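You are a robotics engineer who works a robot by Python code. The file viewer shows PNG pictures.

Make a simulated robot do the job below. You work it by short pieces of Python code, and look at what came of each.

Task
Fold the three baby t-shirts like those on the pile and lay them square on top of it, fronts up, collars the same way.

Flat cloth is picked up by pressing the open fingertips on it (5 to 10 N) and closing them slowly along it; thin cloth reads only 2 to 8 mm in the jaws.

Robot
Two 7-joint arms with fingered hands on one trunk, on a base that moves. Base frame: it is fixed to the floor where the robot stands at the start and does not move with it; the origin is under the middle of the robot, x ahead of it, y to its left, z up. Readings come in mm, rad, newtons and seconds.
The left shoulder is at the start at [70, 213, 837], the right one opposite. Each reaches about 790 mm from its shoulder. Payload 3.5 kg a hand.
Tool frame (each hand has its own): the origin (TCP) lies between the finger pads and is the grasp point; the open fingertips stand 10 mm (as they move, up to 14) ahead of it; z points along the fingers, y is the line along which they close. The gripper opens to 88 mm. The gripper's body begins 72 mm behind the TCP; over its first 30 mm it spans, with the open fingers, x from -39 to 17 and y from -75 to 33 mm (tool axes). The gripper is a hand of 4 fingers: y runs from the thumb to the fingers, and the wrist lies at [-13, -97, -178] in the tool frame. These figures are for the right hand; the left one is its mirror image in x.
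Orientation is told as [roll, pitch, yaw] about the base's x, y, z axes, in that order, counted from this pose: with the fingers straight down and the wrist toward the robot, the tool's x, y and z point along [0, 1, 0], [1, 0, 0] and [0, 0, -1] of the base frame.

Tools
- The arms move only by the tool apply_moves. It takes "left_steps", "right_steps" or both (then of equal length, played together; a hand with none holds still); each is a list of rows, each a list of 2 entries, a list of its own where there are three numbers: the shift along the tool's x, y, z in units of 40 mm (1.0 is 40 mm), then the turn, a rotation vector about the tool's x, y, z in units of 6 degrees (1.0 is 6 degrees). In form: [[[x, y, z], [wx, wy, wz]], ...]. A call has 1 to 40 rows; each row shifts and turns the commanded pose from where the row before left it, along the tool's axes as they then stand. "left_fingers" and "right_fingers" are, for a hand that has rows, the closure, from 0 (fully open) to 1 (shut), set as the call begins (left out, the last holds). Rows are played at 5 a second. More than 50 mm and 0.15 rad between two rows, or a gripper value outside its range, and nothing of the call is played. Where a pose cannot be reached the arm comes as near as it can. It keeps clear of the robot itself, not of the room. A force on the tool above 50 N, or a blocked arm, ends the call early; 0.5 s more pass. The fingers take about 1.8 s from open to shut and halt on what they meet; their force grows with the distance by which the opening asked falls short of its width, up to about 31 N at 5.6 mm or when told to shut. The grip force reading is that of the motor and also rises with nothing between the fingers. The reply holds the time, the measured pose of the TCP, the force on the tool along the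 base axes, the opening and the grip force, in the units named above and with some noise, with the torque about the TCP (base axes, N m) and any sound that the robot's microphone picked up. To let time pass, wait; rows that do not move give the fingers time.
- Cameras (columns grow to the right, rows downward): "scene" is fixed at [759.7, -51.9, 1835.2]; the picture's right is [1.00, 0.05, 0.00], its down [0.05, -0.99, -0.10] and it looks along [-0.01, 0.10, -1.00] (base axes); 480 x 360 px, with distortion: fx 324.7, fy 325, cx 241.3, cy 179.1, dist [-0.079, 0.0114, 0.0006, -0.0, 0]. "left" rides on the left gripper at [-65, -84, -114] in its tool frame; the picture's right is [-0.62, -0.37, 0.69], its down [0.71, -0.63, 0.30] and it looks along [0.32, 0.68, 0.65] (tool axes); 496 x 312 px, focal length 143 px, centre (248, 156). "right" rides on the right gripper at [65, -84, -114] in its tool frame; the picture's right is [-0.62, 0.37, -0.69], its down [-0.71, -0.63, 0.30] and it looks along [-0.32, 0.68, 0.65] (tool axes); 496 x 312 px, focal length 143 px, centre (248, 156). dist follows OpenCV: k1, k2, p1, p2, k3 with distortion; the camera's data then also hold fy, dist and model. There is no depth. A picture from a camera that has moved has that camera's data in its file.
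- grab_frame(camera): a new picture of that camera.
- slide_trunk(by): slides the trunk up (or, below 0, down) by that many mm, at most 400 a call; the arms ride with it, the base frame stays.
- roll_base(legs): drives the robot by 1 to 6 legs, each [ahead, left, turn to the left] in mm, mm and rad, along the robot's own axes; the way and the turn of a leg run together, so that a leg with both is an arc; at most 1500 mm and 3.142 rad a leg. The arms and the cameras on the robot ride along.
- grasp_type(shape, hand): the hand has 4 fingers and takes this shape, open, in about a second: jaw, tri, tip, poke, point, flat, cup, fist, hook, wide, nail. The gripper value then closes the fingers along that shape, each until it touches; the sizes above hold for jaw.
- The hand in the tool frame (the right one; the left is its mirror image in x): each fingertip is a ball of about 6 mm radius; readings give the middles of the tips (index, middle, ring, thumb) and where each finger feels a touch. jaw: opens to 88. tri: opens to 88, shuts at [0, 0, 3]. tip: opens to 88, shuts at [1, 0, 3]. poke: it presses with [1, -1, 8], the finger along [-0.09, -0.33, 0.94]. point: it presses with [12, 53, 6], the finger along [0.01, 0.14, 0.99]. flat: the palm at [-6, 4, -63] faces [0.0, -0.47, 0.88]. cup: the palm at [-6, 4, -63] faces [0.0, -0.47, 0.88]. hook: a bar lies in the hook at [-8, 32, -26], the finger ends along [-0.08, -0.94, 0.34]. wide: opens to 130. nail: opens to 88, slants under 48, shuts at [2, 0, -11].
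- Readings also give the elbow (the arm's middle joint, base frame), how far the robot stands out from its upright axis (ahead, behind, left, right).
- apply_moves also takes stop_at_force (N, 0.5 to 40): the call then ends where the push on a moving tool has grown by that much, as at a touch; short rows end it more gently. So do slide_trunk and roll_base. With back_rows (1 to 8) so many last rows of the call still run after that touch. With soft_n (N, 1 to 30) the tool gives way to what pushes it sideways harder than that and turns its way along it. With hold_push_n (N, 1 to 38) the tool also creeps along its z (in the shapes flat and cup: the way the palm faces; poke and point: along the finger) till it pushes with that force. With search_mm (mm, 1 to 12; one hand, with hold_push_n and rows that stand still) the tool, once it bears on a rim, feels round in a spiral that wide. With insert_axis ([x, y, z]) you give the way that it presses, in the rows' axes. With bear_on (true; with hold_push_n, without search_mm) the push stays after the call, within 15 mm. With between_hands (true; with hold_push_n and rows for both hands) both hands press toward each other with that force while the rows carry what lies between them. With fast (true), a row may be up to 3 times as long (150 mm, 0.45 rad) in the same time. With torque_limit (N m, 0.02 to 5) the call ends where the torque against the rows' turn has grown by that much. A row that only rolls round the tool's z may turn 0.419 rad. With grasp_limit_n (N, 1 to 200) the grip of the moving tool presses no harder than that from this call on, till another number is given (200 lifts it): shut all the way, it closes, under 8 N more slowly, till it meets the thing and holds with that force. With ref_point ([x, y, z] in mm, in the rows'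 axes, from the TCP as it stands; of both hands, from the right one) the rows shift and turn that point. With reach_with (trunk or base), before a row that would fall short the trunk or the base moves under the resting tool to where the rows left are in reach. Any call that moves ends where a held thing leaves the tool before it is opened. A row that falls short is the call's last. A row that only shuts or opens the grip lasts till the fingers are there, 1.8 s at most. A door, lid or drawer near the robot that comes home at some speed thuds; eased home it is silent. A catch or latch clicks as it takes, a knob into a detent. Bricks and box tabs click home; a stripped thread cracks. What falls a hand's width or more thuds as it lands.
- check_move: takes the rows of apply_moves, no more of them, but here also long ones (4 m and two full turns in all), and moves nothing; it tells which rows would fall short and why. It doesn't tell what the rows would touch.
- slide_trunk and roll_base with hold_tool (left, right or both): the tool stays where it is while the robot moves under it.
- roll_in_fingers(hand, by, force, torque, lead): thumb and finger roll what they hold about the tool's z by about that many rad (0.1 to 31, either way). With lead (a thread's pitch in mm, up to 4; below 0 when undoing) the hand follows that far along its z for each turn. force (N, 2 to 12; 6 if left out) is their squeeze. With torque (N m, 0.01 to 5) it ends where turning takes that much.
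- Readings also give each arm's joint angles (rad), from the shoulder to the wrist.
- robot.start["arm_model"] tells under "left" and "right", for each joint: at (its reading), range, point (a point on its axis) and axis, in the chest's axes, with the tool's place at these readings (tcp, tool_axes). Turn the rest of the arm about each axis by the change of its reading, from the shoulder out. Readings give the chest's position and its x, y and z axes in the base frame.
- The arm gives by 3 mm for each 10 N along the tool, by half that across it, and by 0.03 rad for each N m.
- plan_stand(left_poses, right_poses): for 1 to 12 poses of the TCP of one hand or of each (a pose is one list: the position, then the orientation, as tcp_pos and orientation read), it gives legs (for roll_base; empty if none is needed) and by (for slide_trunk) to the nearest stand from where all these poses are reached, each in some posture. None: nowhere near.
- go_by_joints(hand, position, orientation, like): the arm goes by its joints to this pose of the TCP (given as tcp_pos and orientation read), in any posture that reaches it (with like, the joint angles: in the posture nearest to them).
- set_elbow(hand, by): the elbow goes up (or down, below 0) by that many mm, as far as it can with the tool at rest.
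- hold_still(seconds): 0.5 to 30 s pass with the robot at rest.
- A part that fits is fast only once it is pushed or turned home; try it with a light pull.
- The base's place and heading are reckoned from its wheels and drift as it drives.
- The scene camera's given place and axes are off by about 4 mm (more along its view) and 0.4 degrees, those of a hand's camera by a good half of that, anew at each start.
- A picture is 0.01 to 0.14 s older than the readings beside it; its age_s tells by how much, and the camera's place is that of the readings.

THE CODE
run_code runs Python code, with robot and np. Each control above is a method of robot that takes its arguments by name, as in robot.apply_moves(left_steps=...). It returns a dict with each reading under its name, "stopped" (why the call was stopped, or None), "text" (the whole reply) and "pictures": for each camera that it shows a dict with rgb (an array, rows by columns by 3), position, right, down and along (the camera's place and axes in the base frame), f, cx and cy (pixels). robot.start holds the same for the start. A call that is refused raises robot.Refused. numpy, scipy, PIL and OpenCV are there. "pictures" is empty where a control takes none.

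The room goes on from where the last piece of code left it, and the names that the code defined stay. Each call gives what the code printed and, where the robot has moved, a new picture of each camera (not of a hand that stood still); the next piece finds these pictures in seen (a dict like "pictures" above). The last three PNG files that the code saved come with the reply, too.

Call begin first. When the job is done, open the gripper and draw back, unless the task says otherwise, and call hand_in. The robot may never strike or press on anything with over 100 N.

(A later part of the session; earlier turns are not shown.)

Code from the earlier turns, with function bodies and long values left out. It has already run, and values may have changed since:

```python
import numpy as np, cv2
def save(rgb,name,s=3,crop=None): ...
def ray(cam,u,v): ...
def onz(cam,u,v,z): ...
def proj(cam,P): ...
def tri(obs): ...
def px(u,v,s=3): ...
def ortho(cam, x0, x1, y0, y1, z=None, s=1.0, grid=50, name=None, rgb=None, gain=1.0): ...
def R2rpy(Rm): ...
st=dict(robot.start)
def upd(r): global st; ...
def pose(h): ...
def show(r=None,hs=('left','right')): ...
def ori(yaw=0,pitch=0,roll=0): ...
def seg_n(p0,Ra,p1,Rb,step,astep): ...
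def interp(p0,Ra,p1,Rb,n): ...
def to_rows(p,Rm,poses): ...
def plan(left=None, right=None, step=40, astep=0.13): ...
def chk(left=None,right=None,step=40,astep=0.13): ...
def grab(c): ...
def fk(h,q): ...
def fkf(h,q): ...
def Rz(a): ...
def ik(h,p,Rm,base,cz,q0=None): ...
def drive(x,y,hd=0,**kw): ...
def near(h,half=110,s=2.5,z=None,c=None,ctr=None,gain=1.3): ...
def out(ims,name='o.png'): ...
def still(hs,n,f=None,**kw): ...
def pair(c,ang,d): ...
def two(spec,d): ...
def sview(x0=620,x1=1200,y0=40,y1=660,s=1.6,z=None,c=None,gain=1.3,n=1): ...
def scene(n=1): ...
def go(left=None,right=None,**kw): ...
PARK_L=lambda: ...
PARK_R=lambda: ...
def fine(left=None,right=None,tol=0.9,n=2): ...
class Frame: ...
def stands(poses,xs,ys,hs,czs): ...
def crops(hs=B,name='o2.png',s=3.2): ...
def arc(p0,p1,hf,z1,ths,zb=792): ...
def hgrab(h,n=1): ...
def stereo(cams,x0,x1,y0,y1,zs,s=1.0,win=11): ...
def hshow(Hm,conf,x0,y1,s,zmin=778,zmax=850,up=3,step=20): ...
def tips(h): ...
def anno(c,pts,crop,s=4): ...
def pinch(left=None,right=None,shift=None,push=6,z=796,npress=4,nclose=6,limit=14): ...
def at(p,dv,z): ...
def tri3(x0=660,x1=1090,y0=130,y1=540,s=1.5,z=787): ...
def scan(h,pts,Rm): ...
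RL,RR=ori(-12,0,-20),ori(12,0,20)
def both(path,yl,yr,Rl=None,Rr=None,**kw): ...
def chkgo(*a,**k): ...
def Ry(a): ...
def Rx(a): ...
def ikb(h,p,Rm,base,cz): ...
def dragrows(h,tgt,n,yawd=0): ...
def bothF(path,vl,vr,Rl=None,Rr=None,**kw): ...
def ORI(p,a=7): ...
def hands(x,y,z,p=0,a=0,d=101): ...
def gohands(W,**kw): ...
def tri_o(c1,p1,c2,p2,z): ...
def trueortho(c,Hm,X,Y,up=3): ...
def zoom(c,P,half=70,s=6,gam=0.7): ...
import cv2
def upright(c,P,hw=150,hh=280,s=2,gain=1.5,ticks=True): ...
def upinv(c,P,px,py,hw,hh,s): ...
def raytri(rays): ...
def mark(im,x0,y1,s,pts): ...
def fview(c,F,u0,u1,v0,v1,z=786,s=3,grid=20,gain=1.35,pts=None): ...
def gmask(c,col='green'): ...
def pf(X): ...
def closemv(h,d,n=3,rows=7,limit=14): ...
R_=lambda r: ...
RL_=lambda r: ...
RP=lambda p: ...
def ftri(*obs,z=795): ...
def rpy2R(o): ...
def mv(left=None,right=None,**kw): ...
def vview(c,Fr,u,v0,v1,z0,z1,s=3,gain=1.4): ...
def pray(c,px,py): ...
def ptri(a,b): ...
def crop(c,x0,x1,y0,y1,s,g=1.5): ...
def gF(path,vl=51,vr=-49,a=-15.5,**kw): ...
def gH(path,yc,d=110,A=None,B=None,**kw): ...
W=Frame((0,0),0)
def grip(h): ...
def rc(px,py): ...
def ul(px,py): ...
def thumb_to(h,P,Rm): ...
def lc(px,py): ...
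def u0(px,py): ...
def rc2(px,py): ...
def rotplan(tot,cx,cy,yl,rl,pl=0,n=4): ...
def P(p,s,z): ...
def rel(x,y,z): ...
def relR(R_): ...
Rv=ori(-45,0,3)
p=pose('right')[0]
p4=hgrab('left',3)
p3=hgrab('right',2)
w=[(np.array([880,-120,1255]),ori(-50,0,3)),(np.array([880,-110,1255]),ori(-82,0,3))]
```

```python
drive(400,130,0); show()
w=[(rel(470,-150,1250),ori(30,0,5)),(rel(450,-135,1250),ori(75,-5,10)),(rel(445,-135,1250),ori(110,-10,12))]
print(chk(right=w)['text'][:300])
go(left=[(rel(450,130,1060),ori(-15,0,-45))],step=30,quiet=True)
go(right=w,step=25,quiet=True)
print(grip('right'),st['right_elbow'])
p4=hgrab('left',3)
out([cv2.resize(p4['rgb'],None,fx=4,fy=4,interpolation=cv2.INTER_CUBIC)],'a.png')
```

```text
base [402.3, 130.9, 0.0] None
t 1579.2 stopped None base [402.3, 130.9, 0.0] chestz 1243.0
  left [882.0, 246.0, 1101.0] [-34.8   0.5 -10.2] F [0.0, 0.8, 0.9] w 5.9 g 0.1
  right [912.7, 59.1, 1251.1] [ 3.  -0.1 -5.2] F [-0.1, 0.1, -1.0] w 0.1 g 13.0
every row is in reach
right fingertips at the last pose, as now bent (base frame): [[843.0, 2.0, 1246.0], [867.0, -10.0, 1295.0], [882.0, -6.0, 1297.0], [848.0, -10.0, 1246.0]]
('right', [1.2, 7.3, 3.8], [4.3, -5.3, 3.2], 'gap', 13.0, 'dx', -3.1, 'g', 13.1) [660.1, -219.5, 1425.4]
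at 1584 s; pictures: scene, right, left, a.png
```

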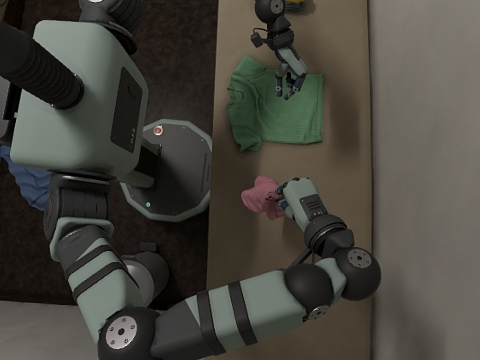

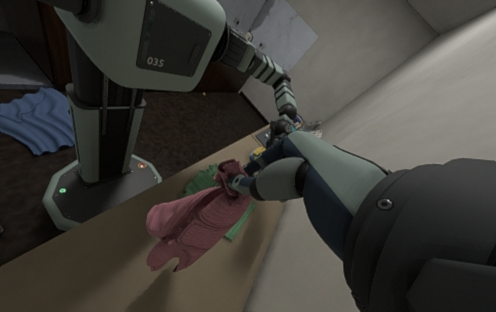

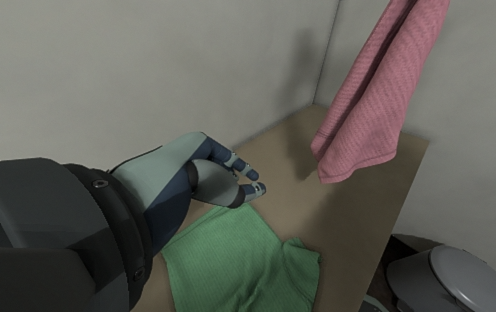

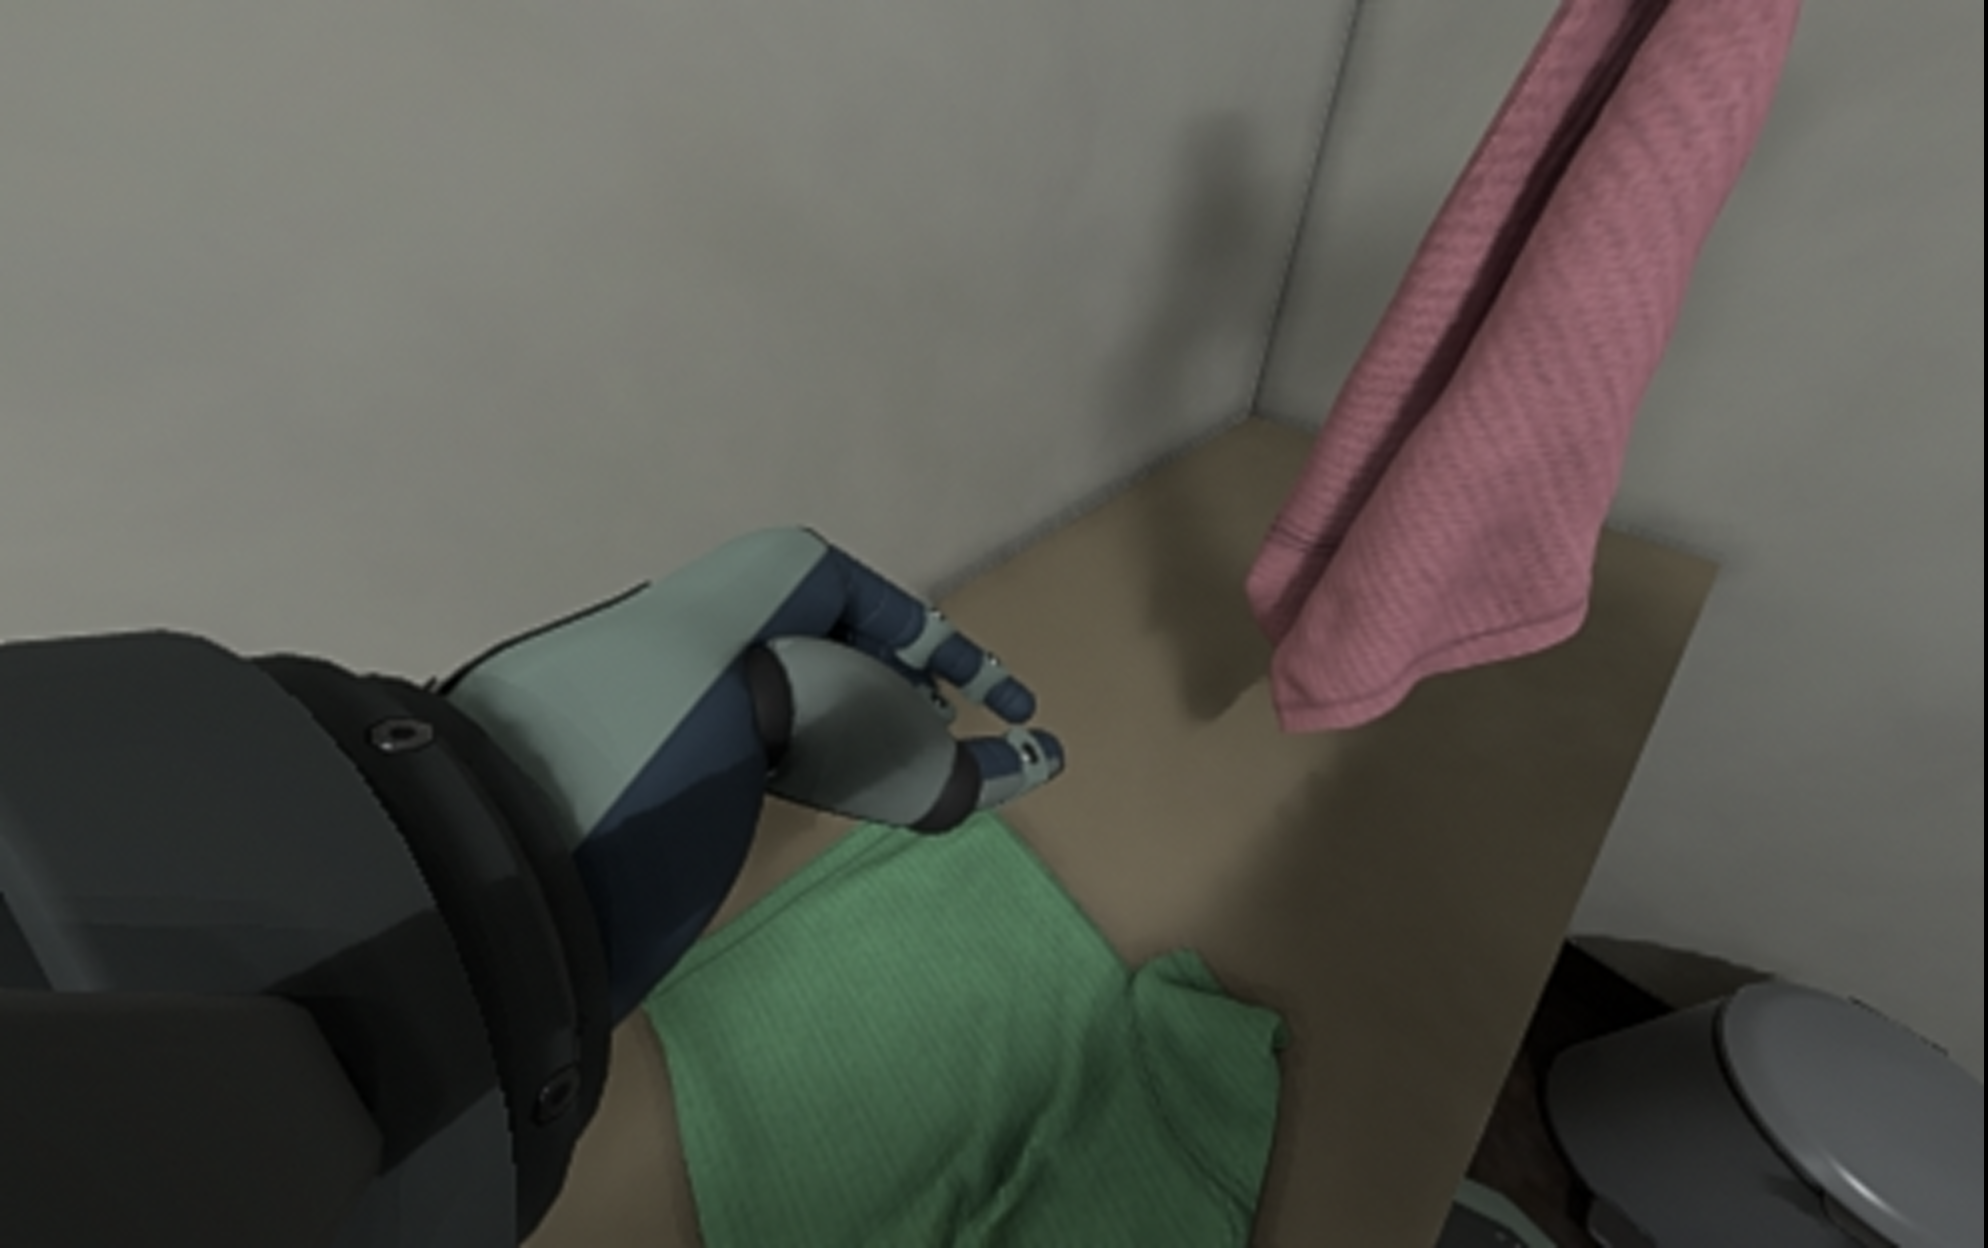

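```python
p3=hgrab('right',5)
out([crop(p3,135,265,150,280,8)],'a.png')
w=[(rel(445,-135,1250),ori(140,-5,5)),(rel(445,-135,1250),ori(175,0,0))]
print(chk(right=w)['text'][:100])
go(right=w,step=25,quiet=True)
go(left=[(rel(540,0,1030),ori(-45,0,-50))],step=30,quiet=True)
print(grip('right'),st['right_elbow'])
p5=hgrab('left',4)
out([cv2.resize(p5['rgb'],None,fx=4,fy=4,interpolation=cv2.INTER_CUBIC)],'b.png')
```

```text
every row is in reach
right fingertips at the last pose, as now bent (base frame): [[841.0, -4.0, 12
('right', [1.2, 7.3, 3.8], [5.1, -3.9, 3.4], 'gap', 11.9, 'dx', -3.9, 'g', 13.1) [678.2, -125.7, 1448.9]
at 1590 s; pictures: scene, right, left, a.png, b.png
```

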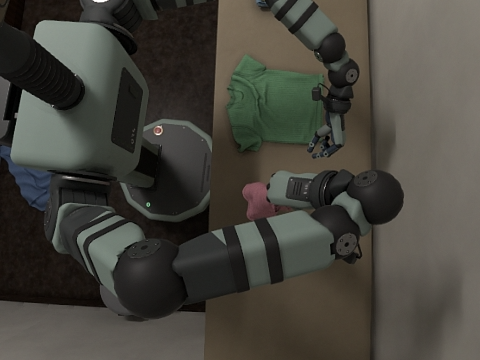

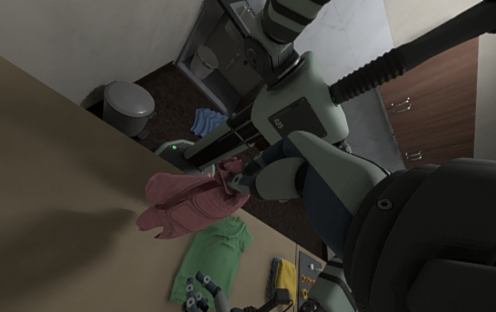

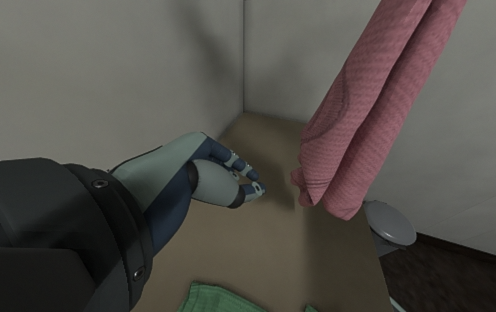

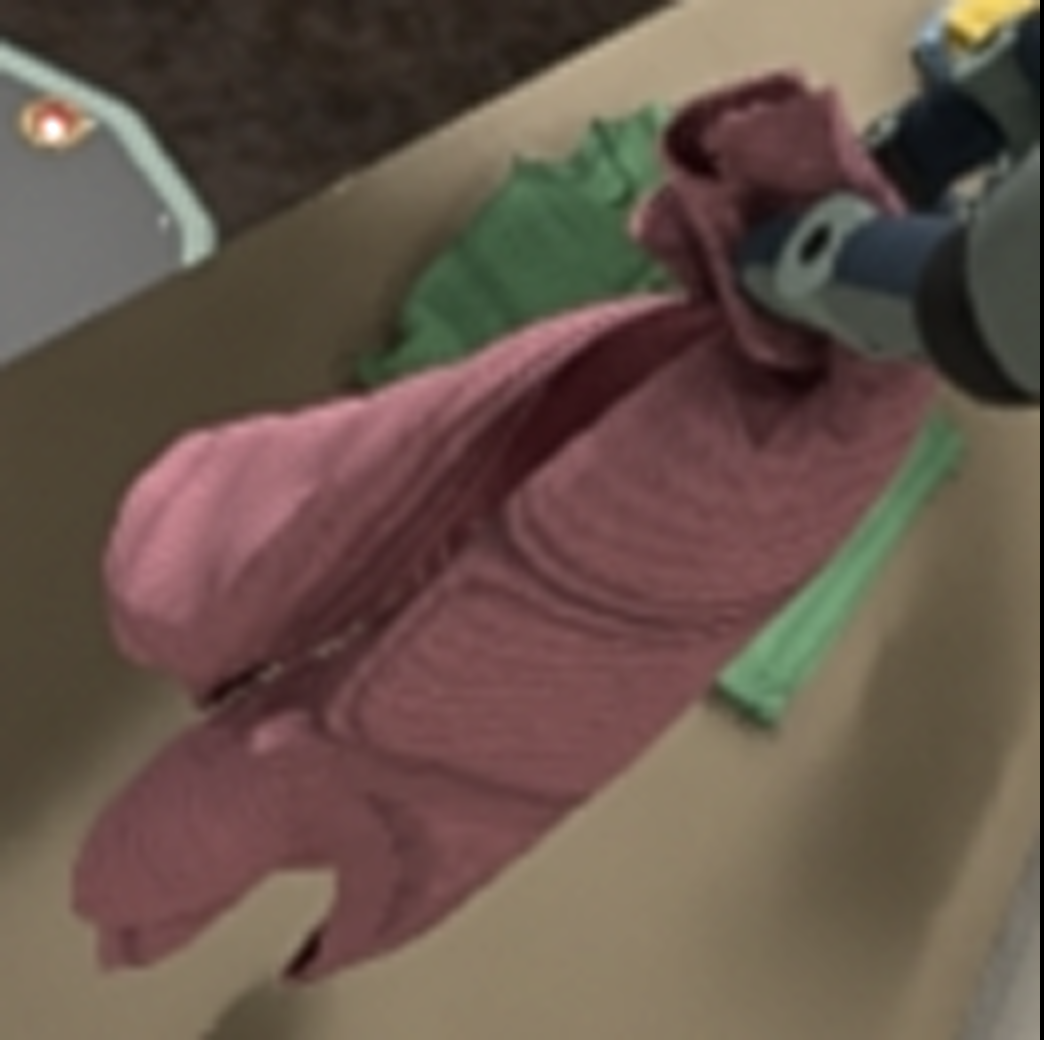

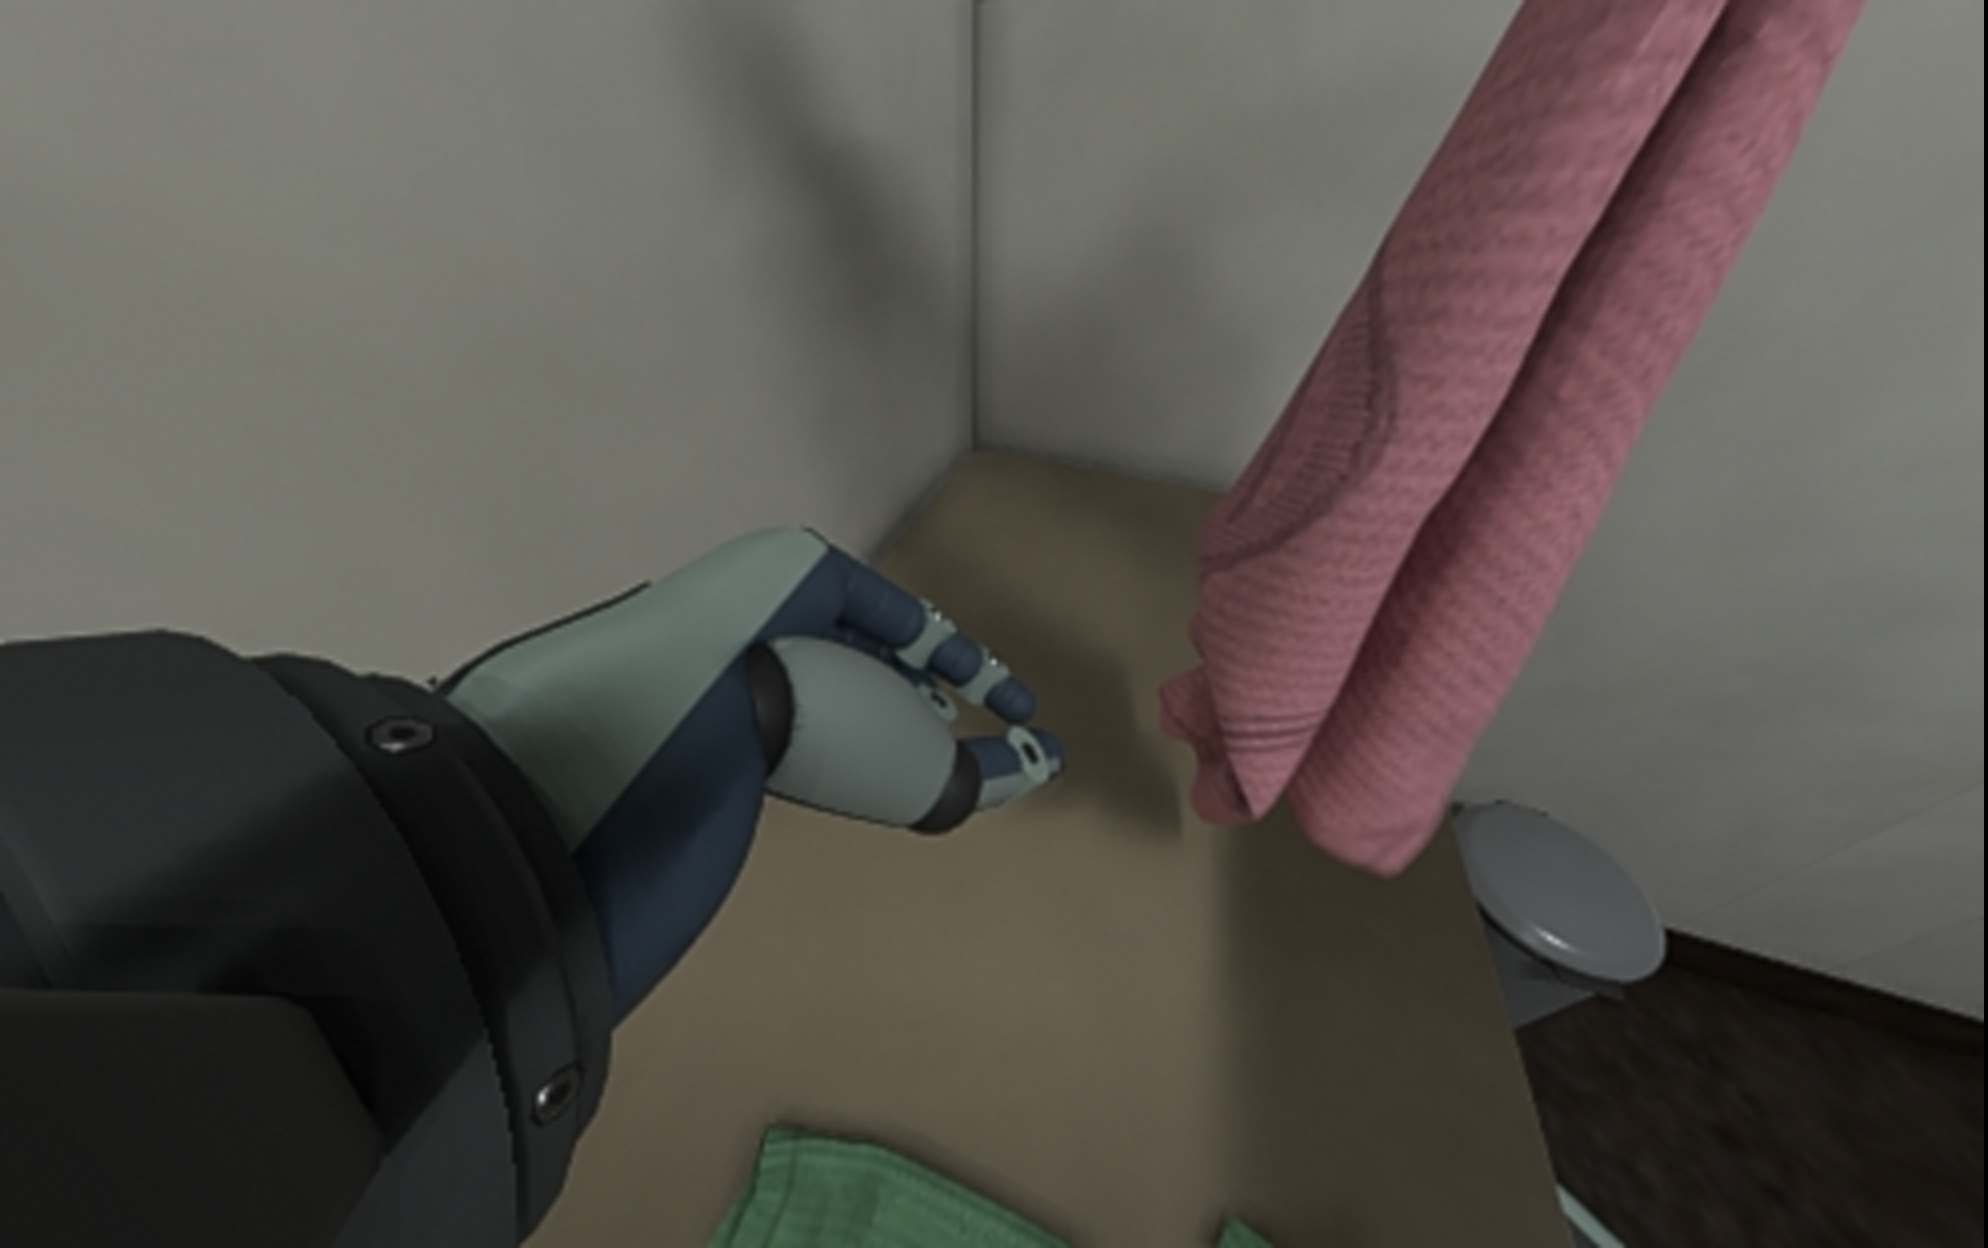

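```python
out([crop(p5,280,380,40,210,6)],'c.png')
go(left=[(rel(470,120,1000),ori(-15,0,-50))],step=30,quiet=True)
w=[(rel(445,-135,1250),ori(140,-5,5)),(rel(445,-135,1250),ori(110,-10,12)),(rel(450,-135,1250),ori(75,-5,10)),(rel(470,-135,1250),ori(30,0,5)),(rel(480,-125,1250),ori(-10,0,3))]
go(right=w,step=25,quiet=True)
print(grip('right'))
go(left=[(rel(470,20,1000),ori(-5,0,-60))],step=30,quiet=True,lf=0.5)
a1=hgrab('left',3); r1=hgrab('right',3)
out([cv2.resize(a1['rgb'],None,fx=4,fy=4,interpolation=cv2.INTER_CUBIC)],'a.png')
out([crop(r1,120,270,140,280,7)],'b.png')
```

```text
('right', [0.4, 7.7, 4.0], [0.6, -3.6, 3.1], 'gap', 11.3, 'dx', -0.2, 'g', 12.7)
at 1602 s; pictures: scene, right, left, c.png, a.png, b.png
```

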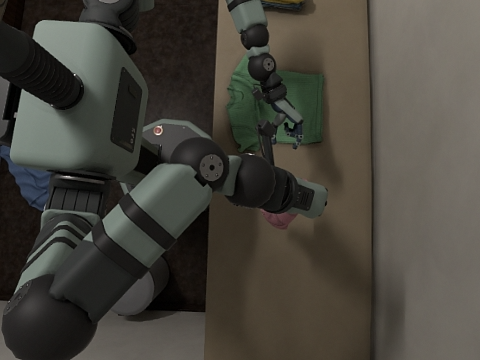

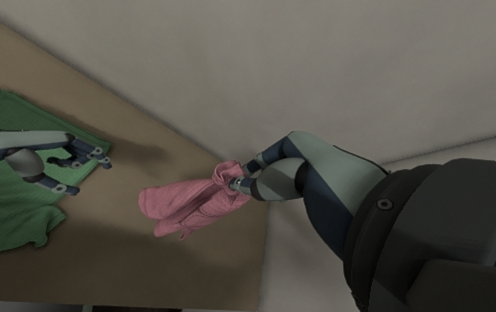

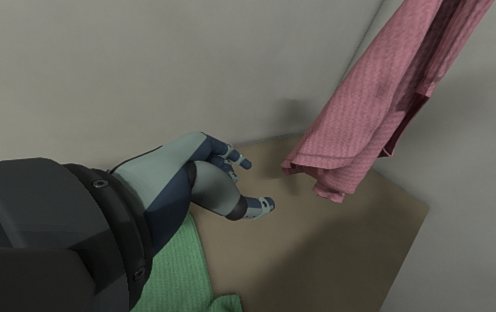

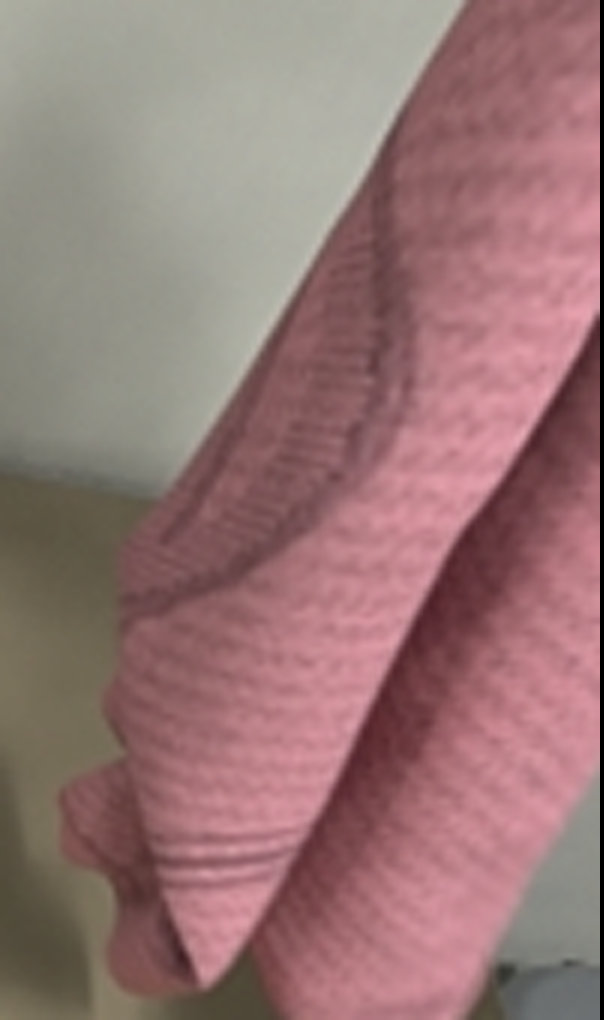

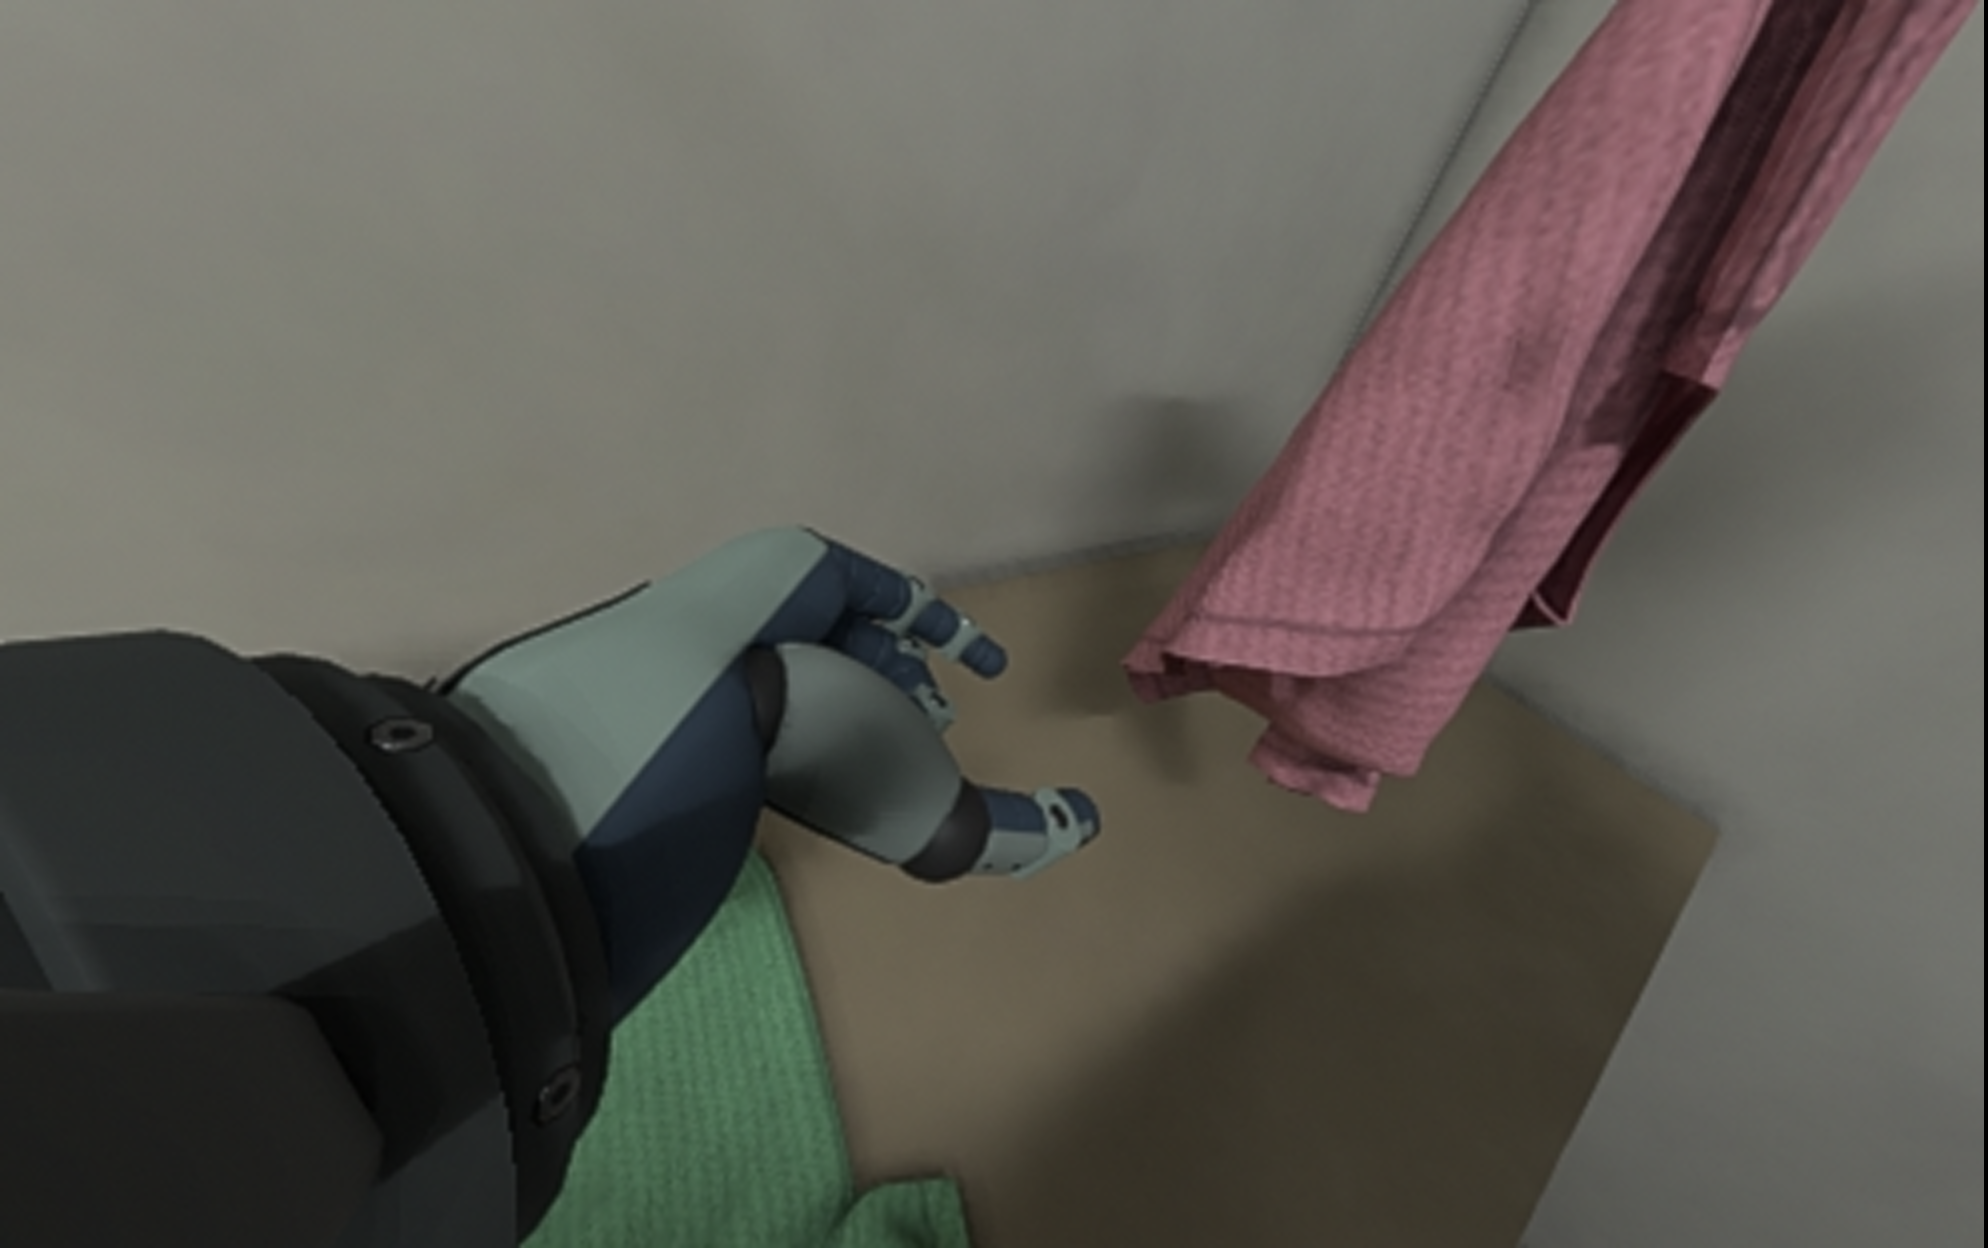

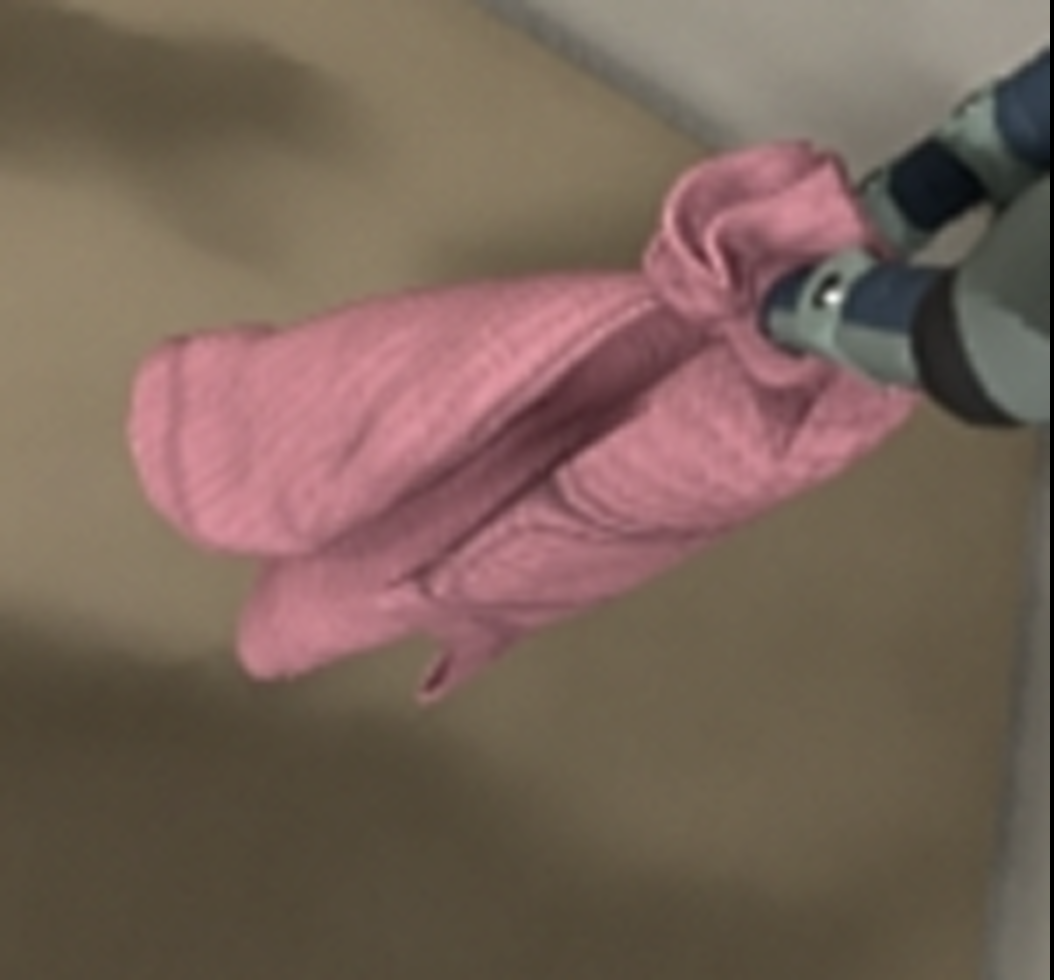

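```python
go(left=[(rel(450,160,1100),RL)],right=[(rel(440,-170,1250),ori(-10,0,3))],step=30,quiet=True)
drive(400,70,-15); show()
w=[(np.array([810,-190,1245]),ori(-20,0,3))]
go(right=w,step=25,quiet=True)
w=[(np.array([850,-215,1180]),ori(-20,0,3)),(np.array([940,-265,1085]),ori(-20,-5,3))]
print(chk(right=w)['text'][:100])
go(right=w,step=20,quiet=True)
upd(robot.slide_trunk(by=-100)); show()
w=[(np.array([1010,-300,920]),ori(-20,-10,3))]
print(chk(right=w)['text'][:100])
go(right=w,step=20,quiet=True)
upd(robot.slide_trunk(by=-50)); show()
print(st['right_elbow'])
out([sview(700,1180,-450,-50,2.5,790,n=2)],'a.png')
```

```text
base [396.9, 72.8, -0.26] None
t 1607.8 stopped None base [396.9, 72.8, -0.26] chestz 1243.4
  left [873.4, 106.9, 1101.7] [-20.2   0.1 -27. ] F [0.7, 0.8, 0.6] w 42.3 g 0.2
  right [779.3, -207.9, 1253.1] [  3.    0.2 -25.2] F [-0.3, 0.4, -0.1] w 0.1 g 12.6
every row is in reach
right fingertips at the last pose, as now bent (base frame): [[948.0, -268.0, 
t 1614.2 stopped None base [396.9, 72.8, -0.26] chestz 1142.8
  left [872.9, 106.0, 1000.8] [-20.2   0.1 -27. ] F [0.4, -0.6, 0.4] w 42.3 g 0.0
  right [941.8, -266.2, 985.4] [  2.7  -5.2 -20. ] F [0.5, 0.2, -0.8] w 0.1 g 13.2
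every row is in reach
right fingertips at the last pose, as now bent (base frame): [[1017.0, -301.0,
t 1617.4 stopped None base [396.9, 72.8, -0.26] chestz 1095.9
  left [872.2, 106.1, 951.3] [-20.2   0.1 -27. ] F [-0.4, 0.1, -0.2] w 42.3 g 0.0
  right [1007.4, -298.4, 870.1] [  3.2 -10.  -19.9] F [0.3, 0.3, 0.3] w 0.1 g 13.4
[639.5, -317.0, 1184.0]
at 1617 s; pictures: scene, right, left, a.png
```

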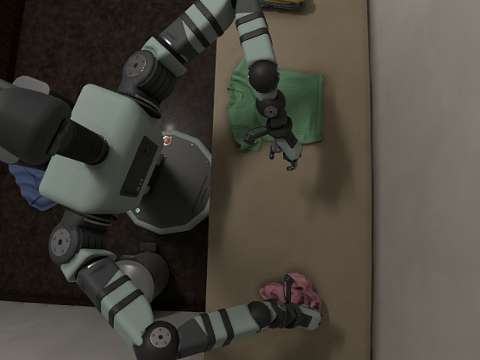

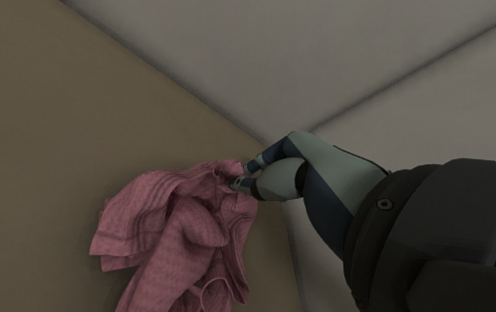

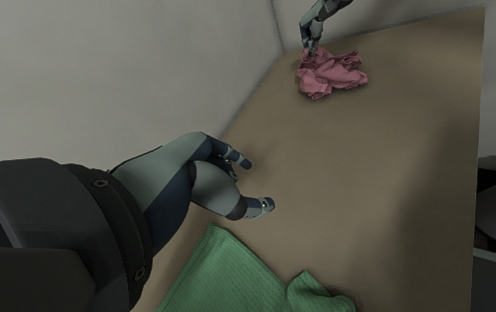

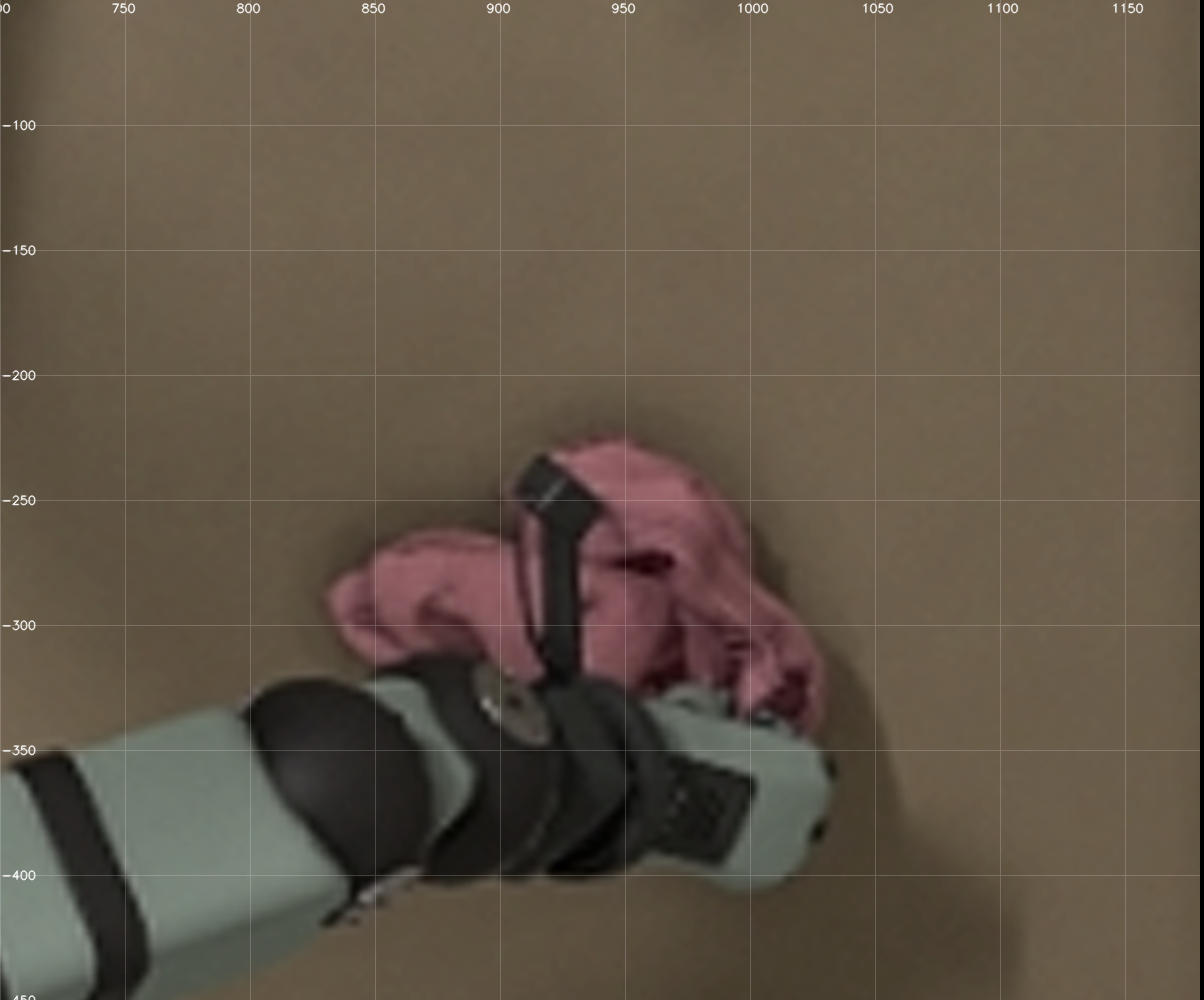

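```python
go(right=[(np.array([1045,-320,815]),ori(-20,-15,3))],step=18,quiet=True)
still(('right',),6,f=0.5)
go(right=[(np.array([1040,-320,870]),ori(-20,-15,3)),(np.array([900,-330,900]),ori(-5,0,10))],step=25,quiet=True)
go(left=[(np.array([950,-140,880]),ori(-30,0,-20))],step=35,quiet=True)
pk_l=hgrab('left',3); pk_r=hgrab('right',3)
out([fview(pk_l,W,820,1100,-420,-180,z=795,s=3.4),fview(pk_r,W,820,1100,-420,-180,z=795,s=3.4)],'a.png')
out([crop(pk_l,230,400,40,200,8)],'b.png')
```

```text
at 1626 s; pictures: scene, right, left, a.png, b.png
```

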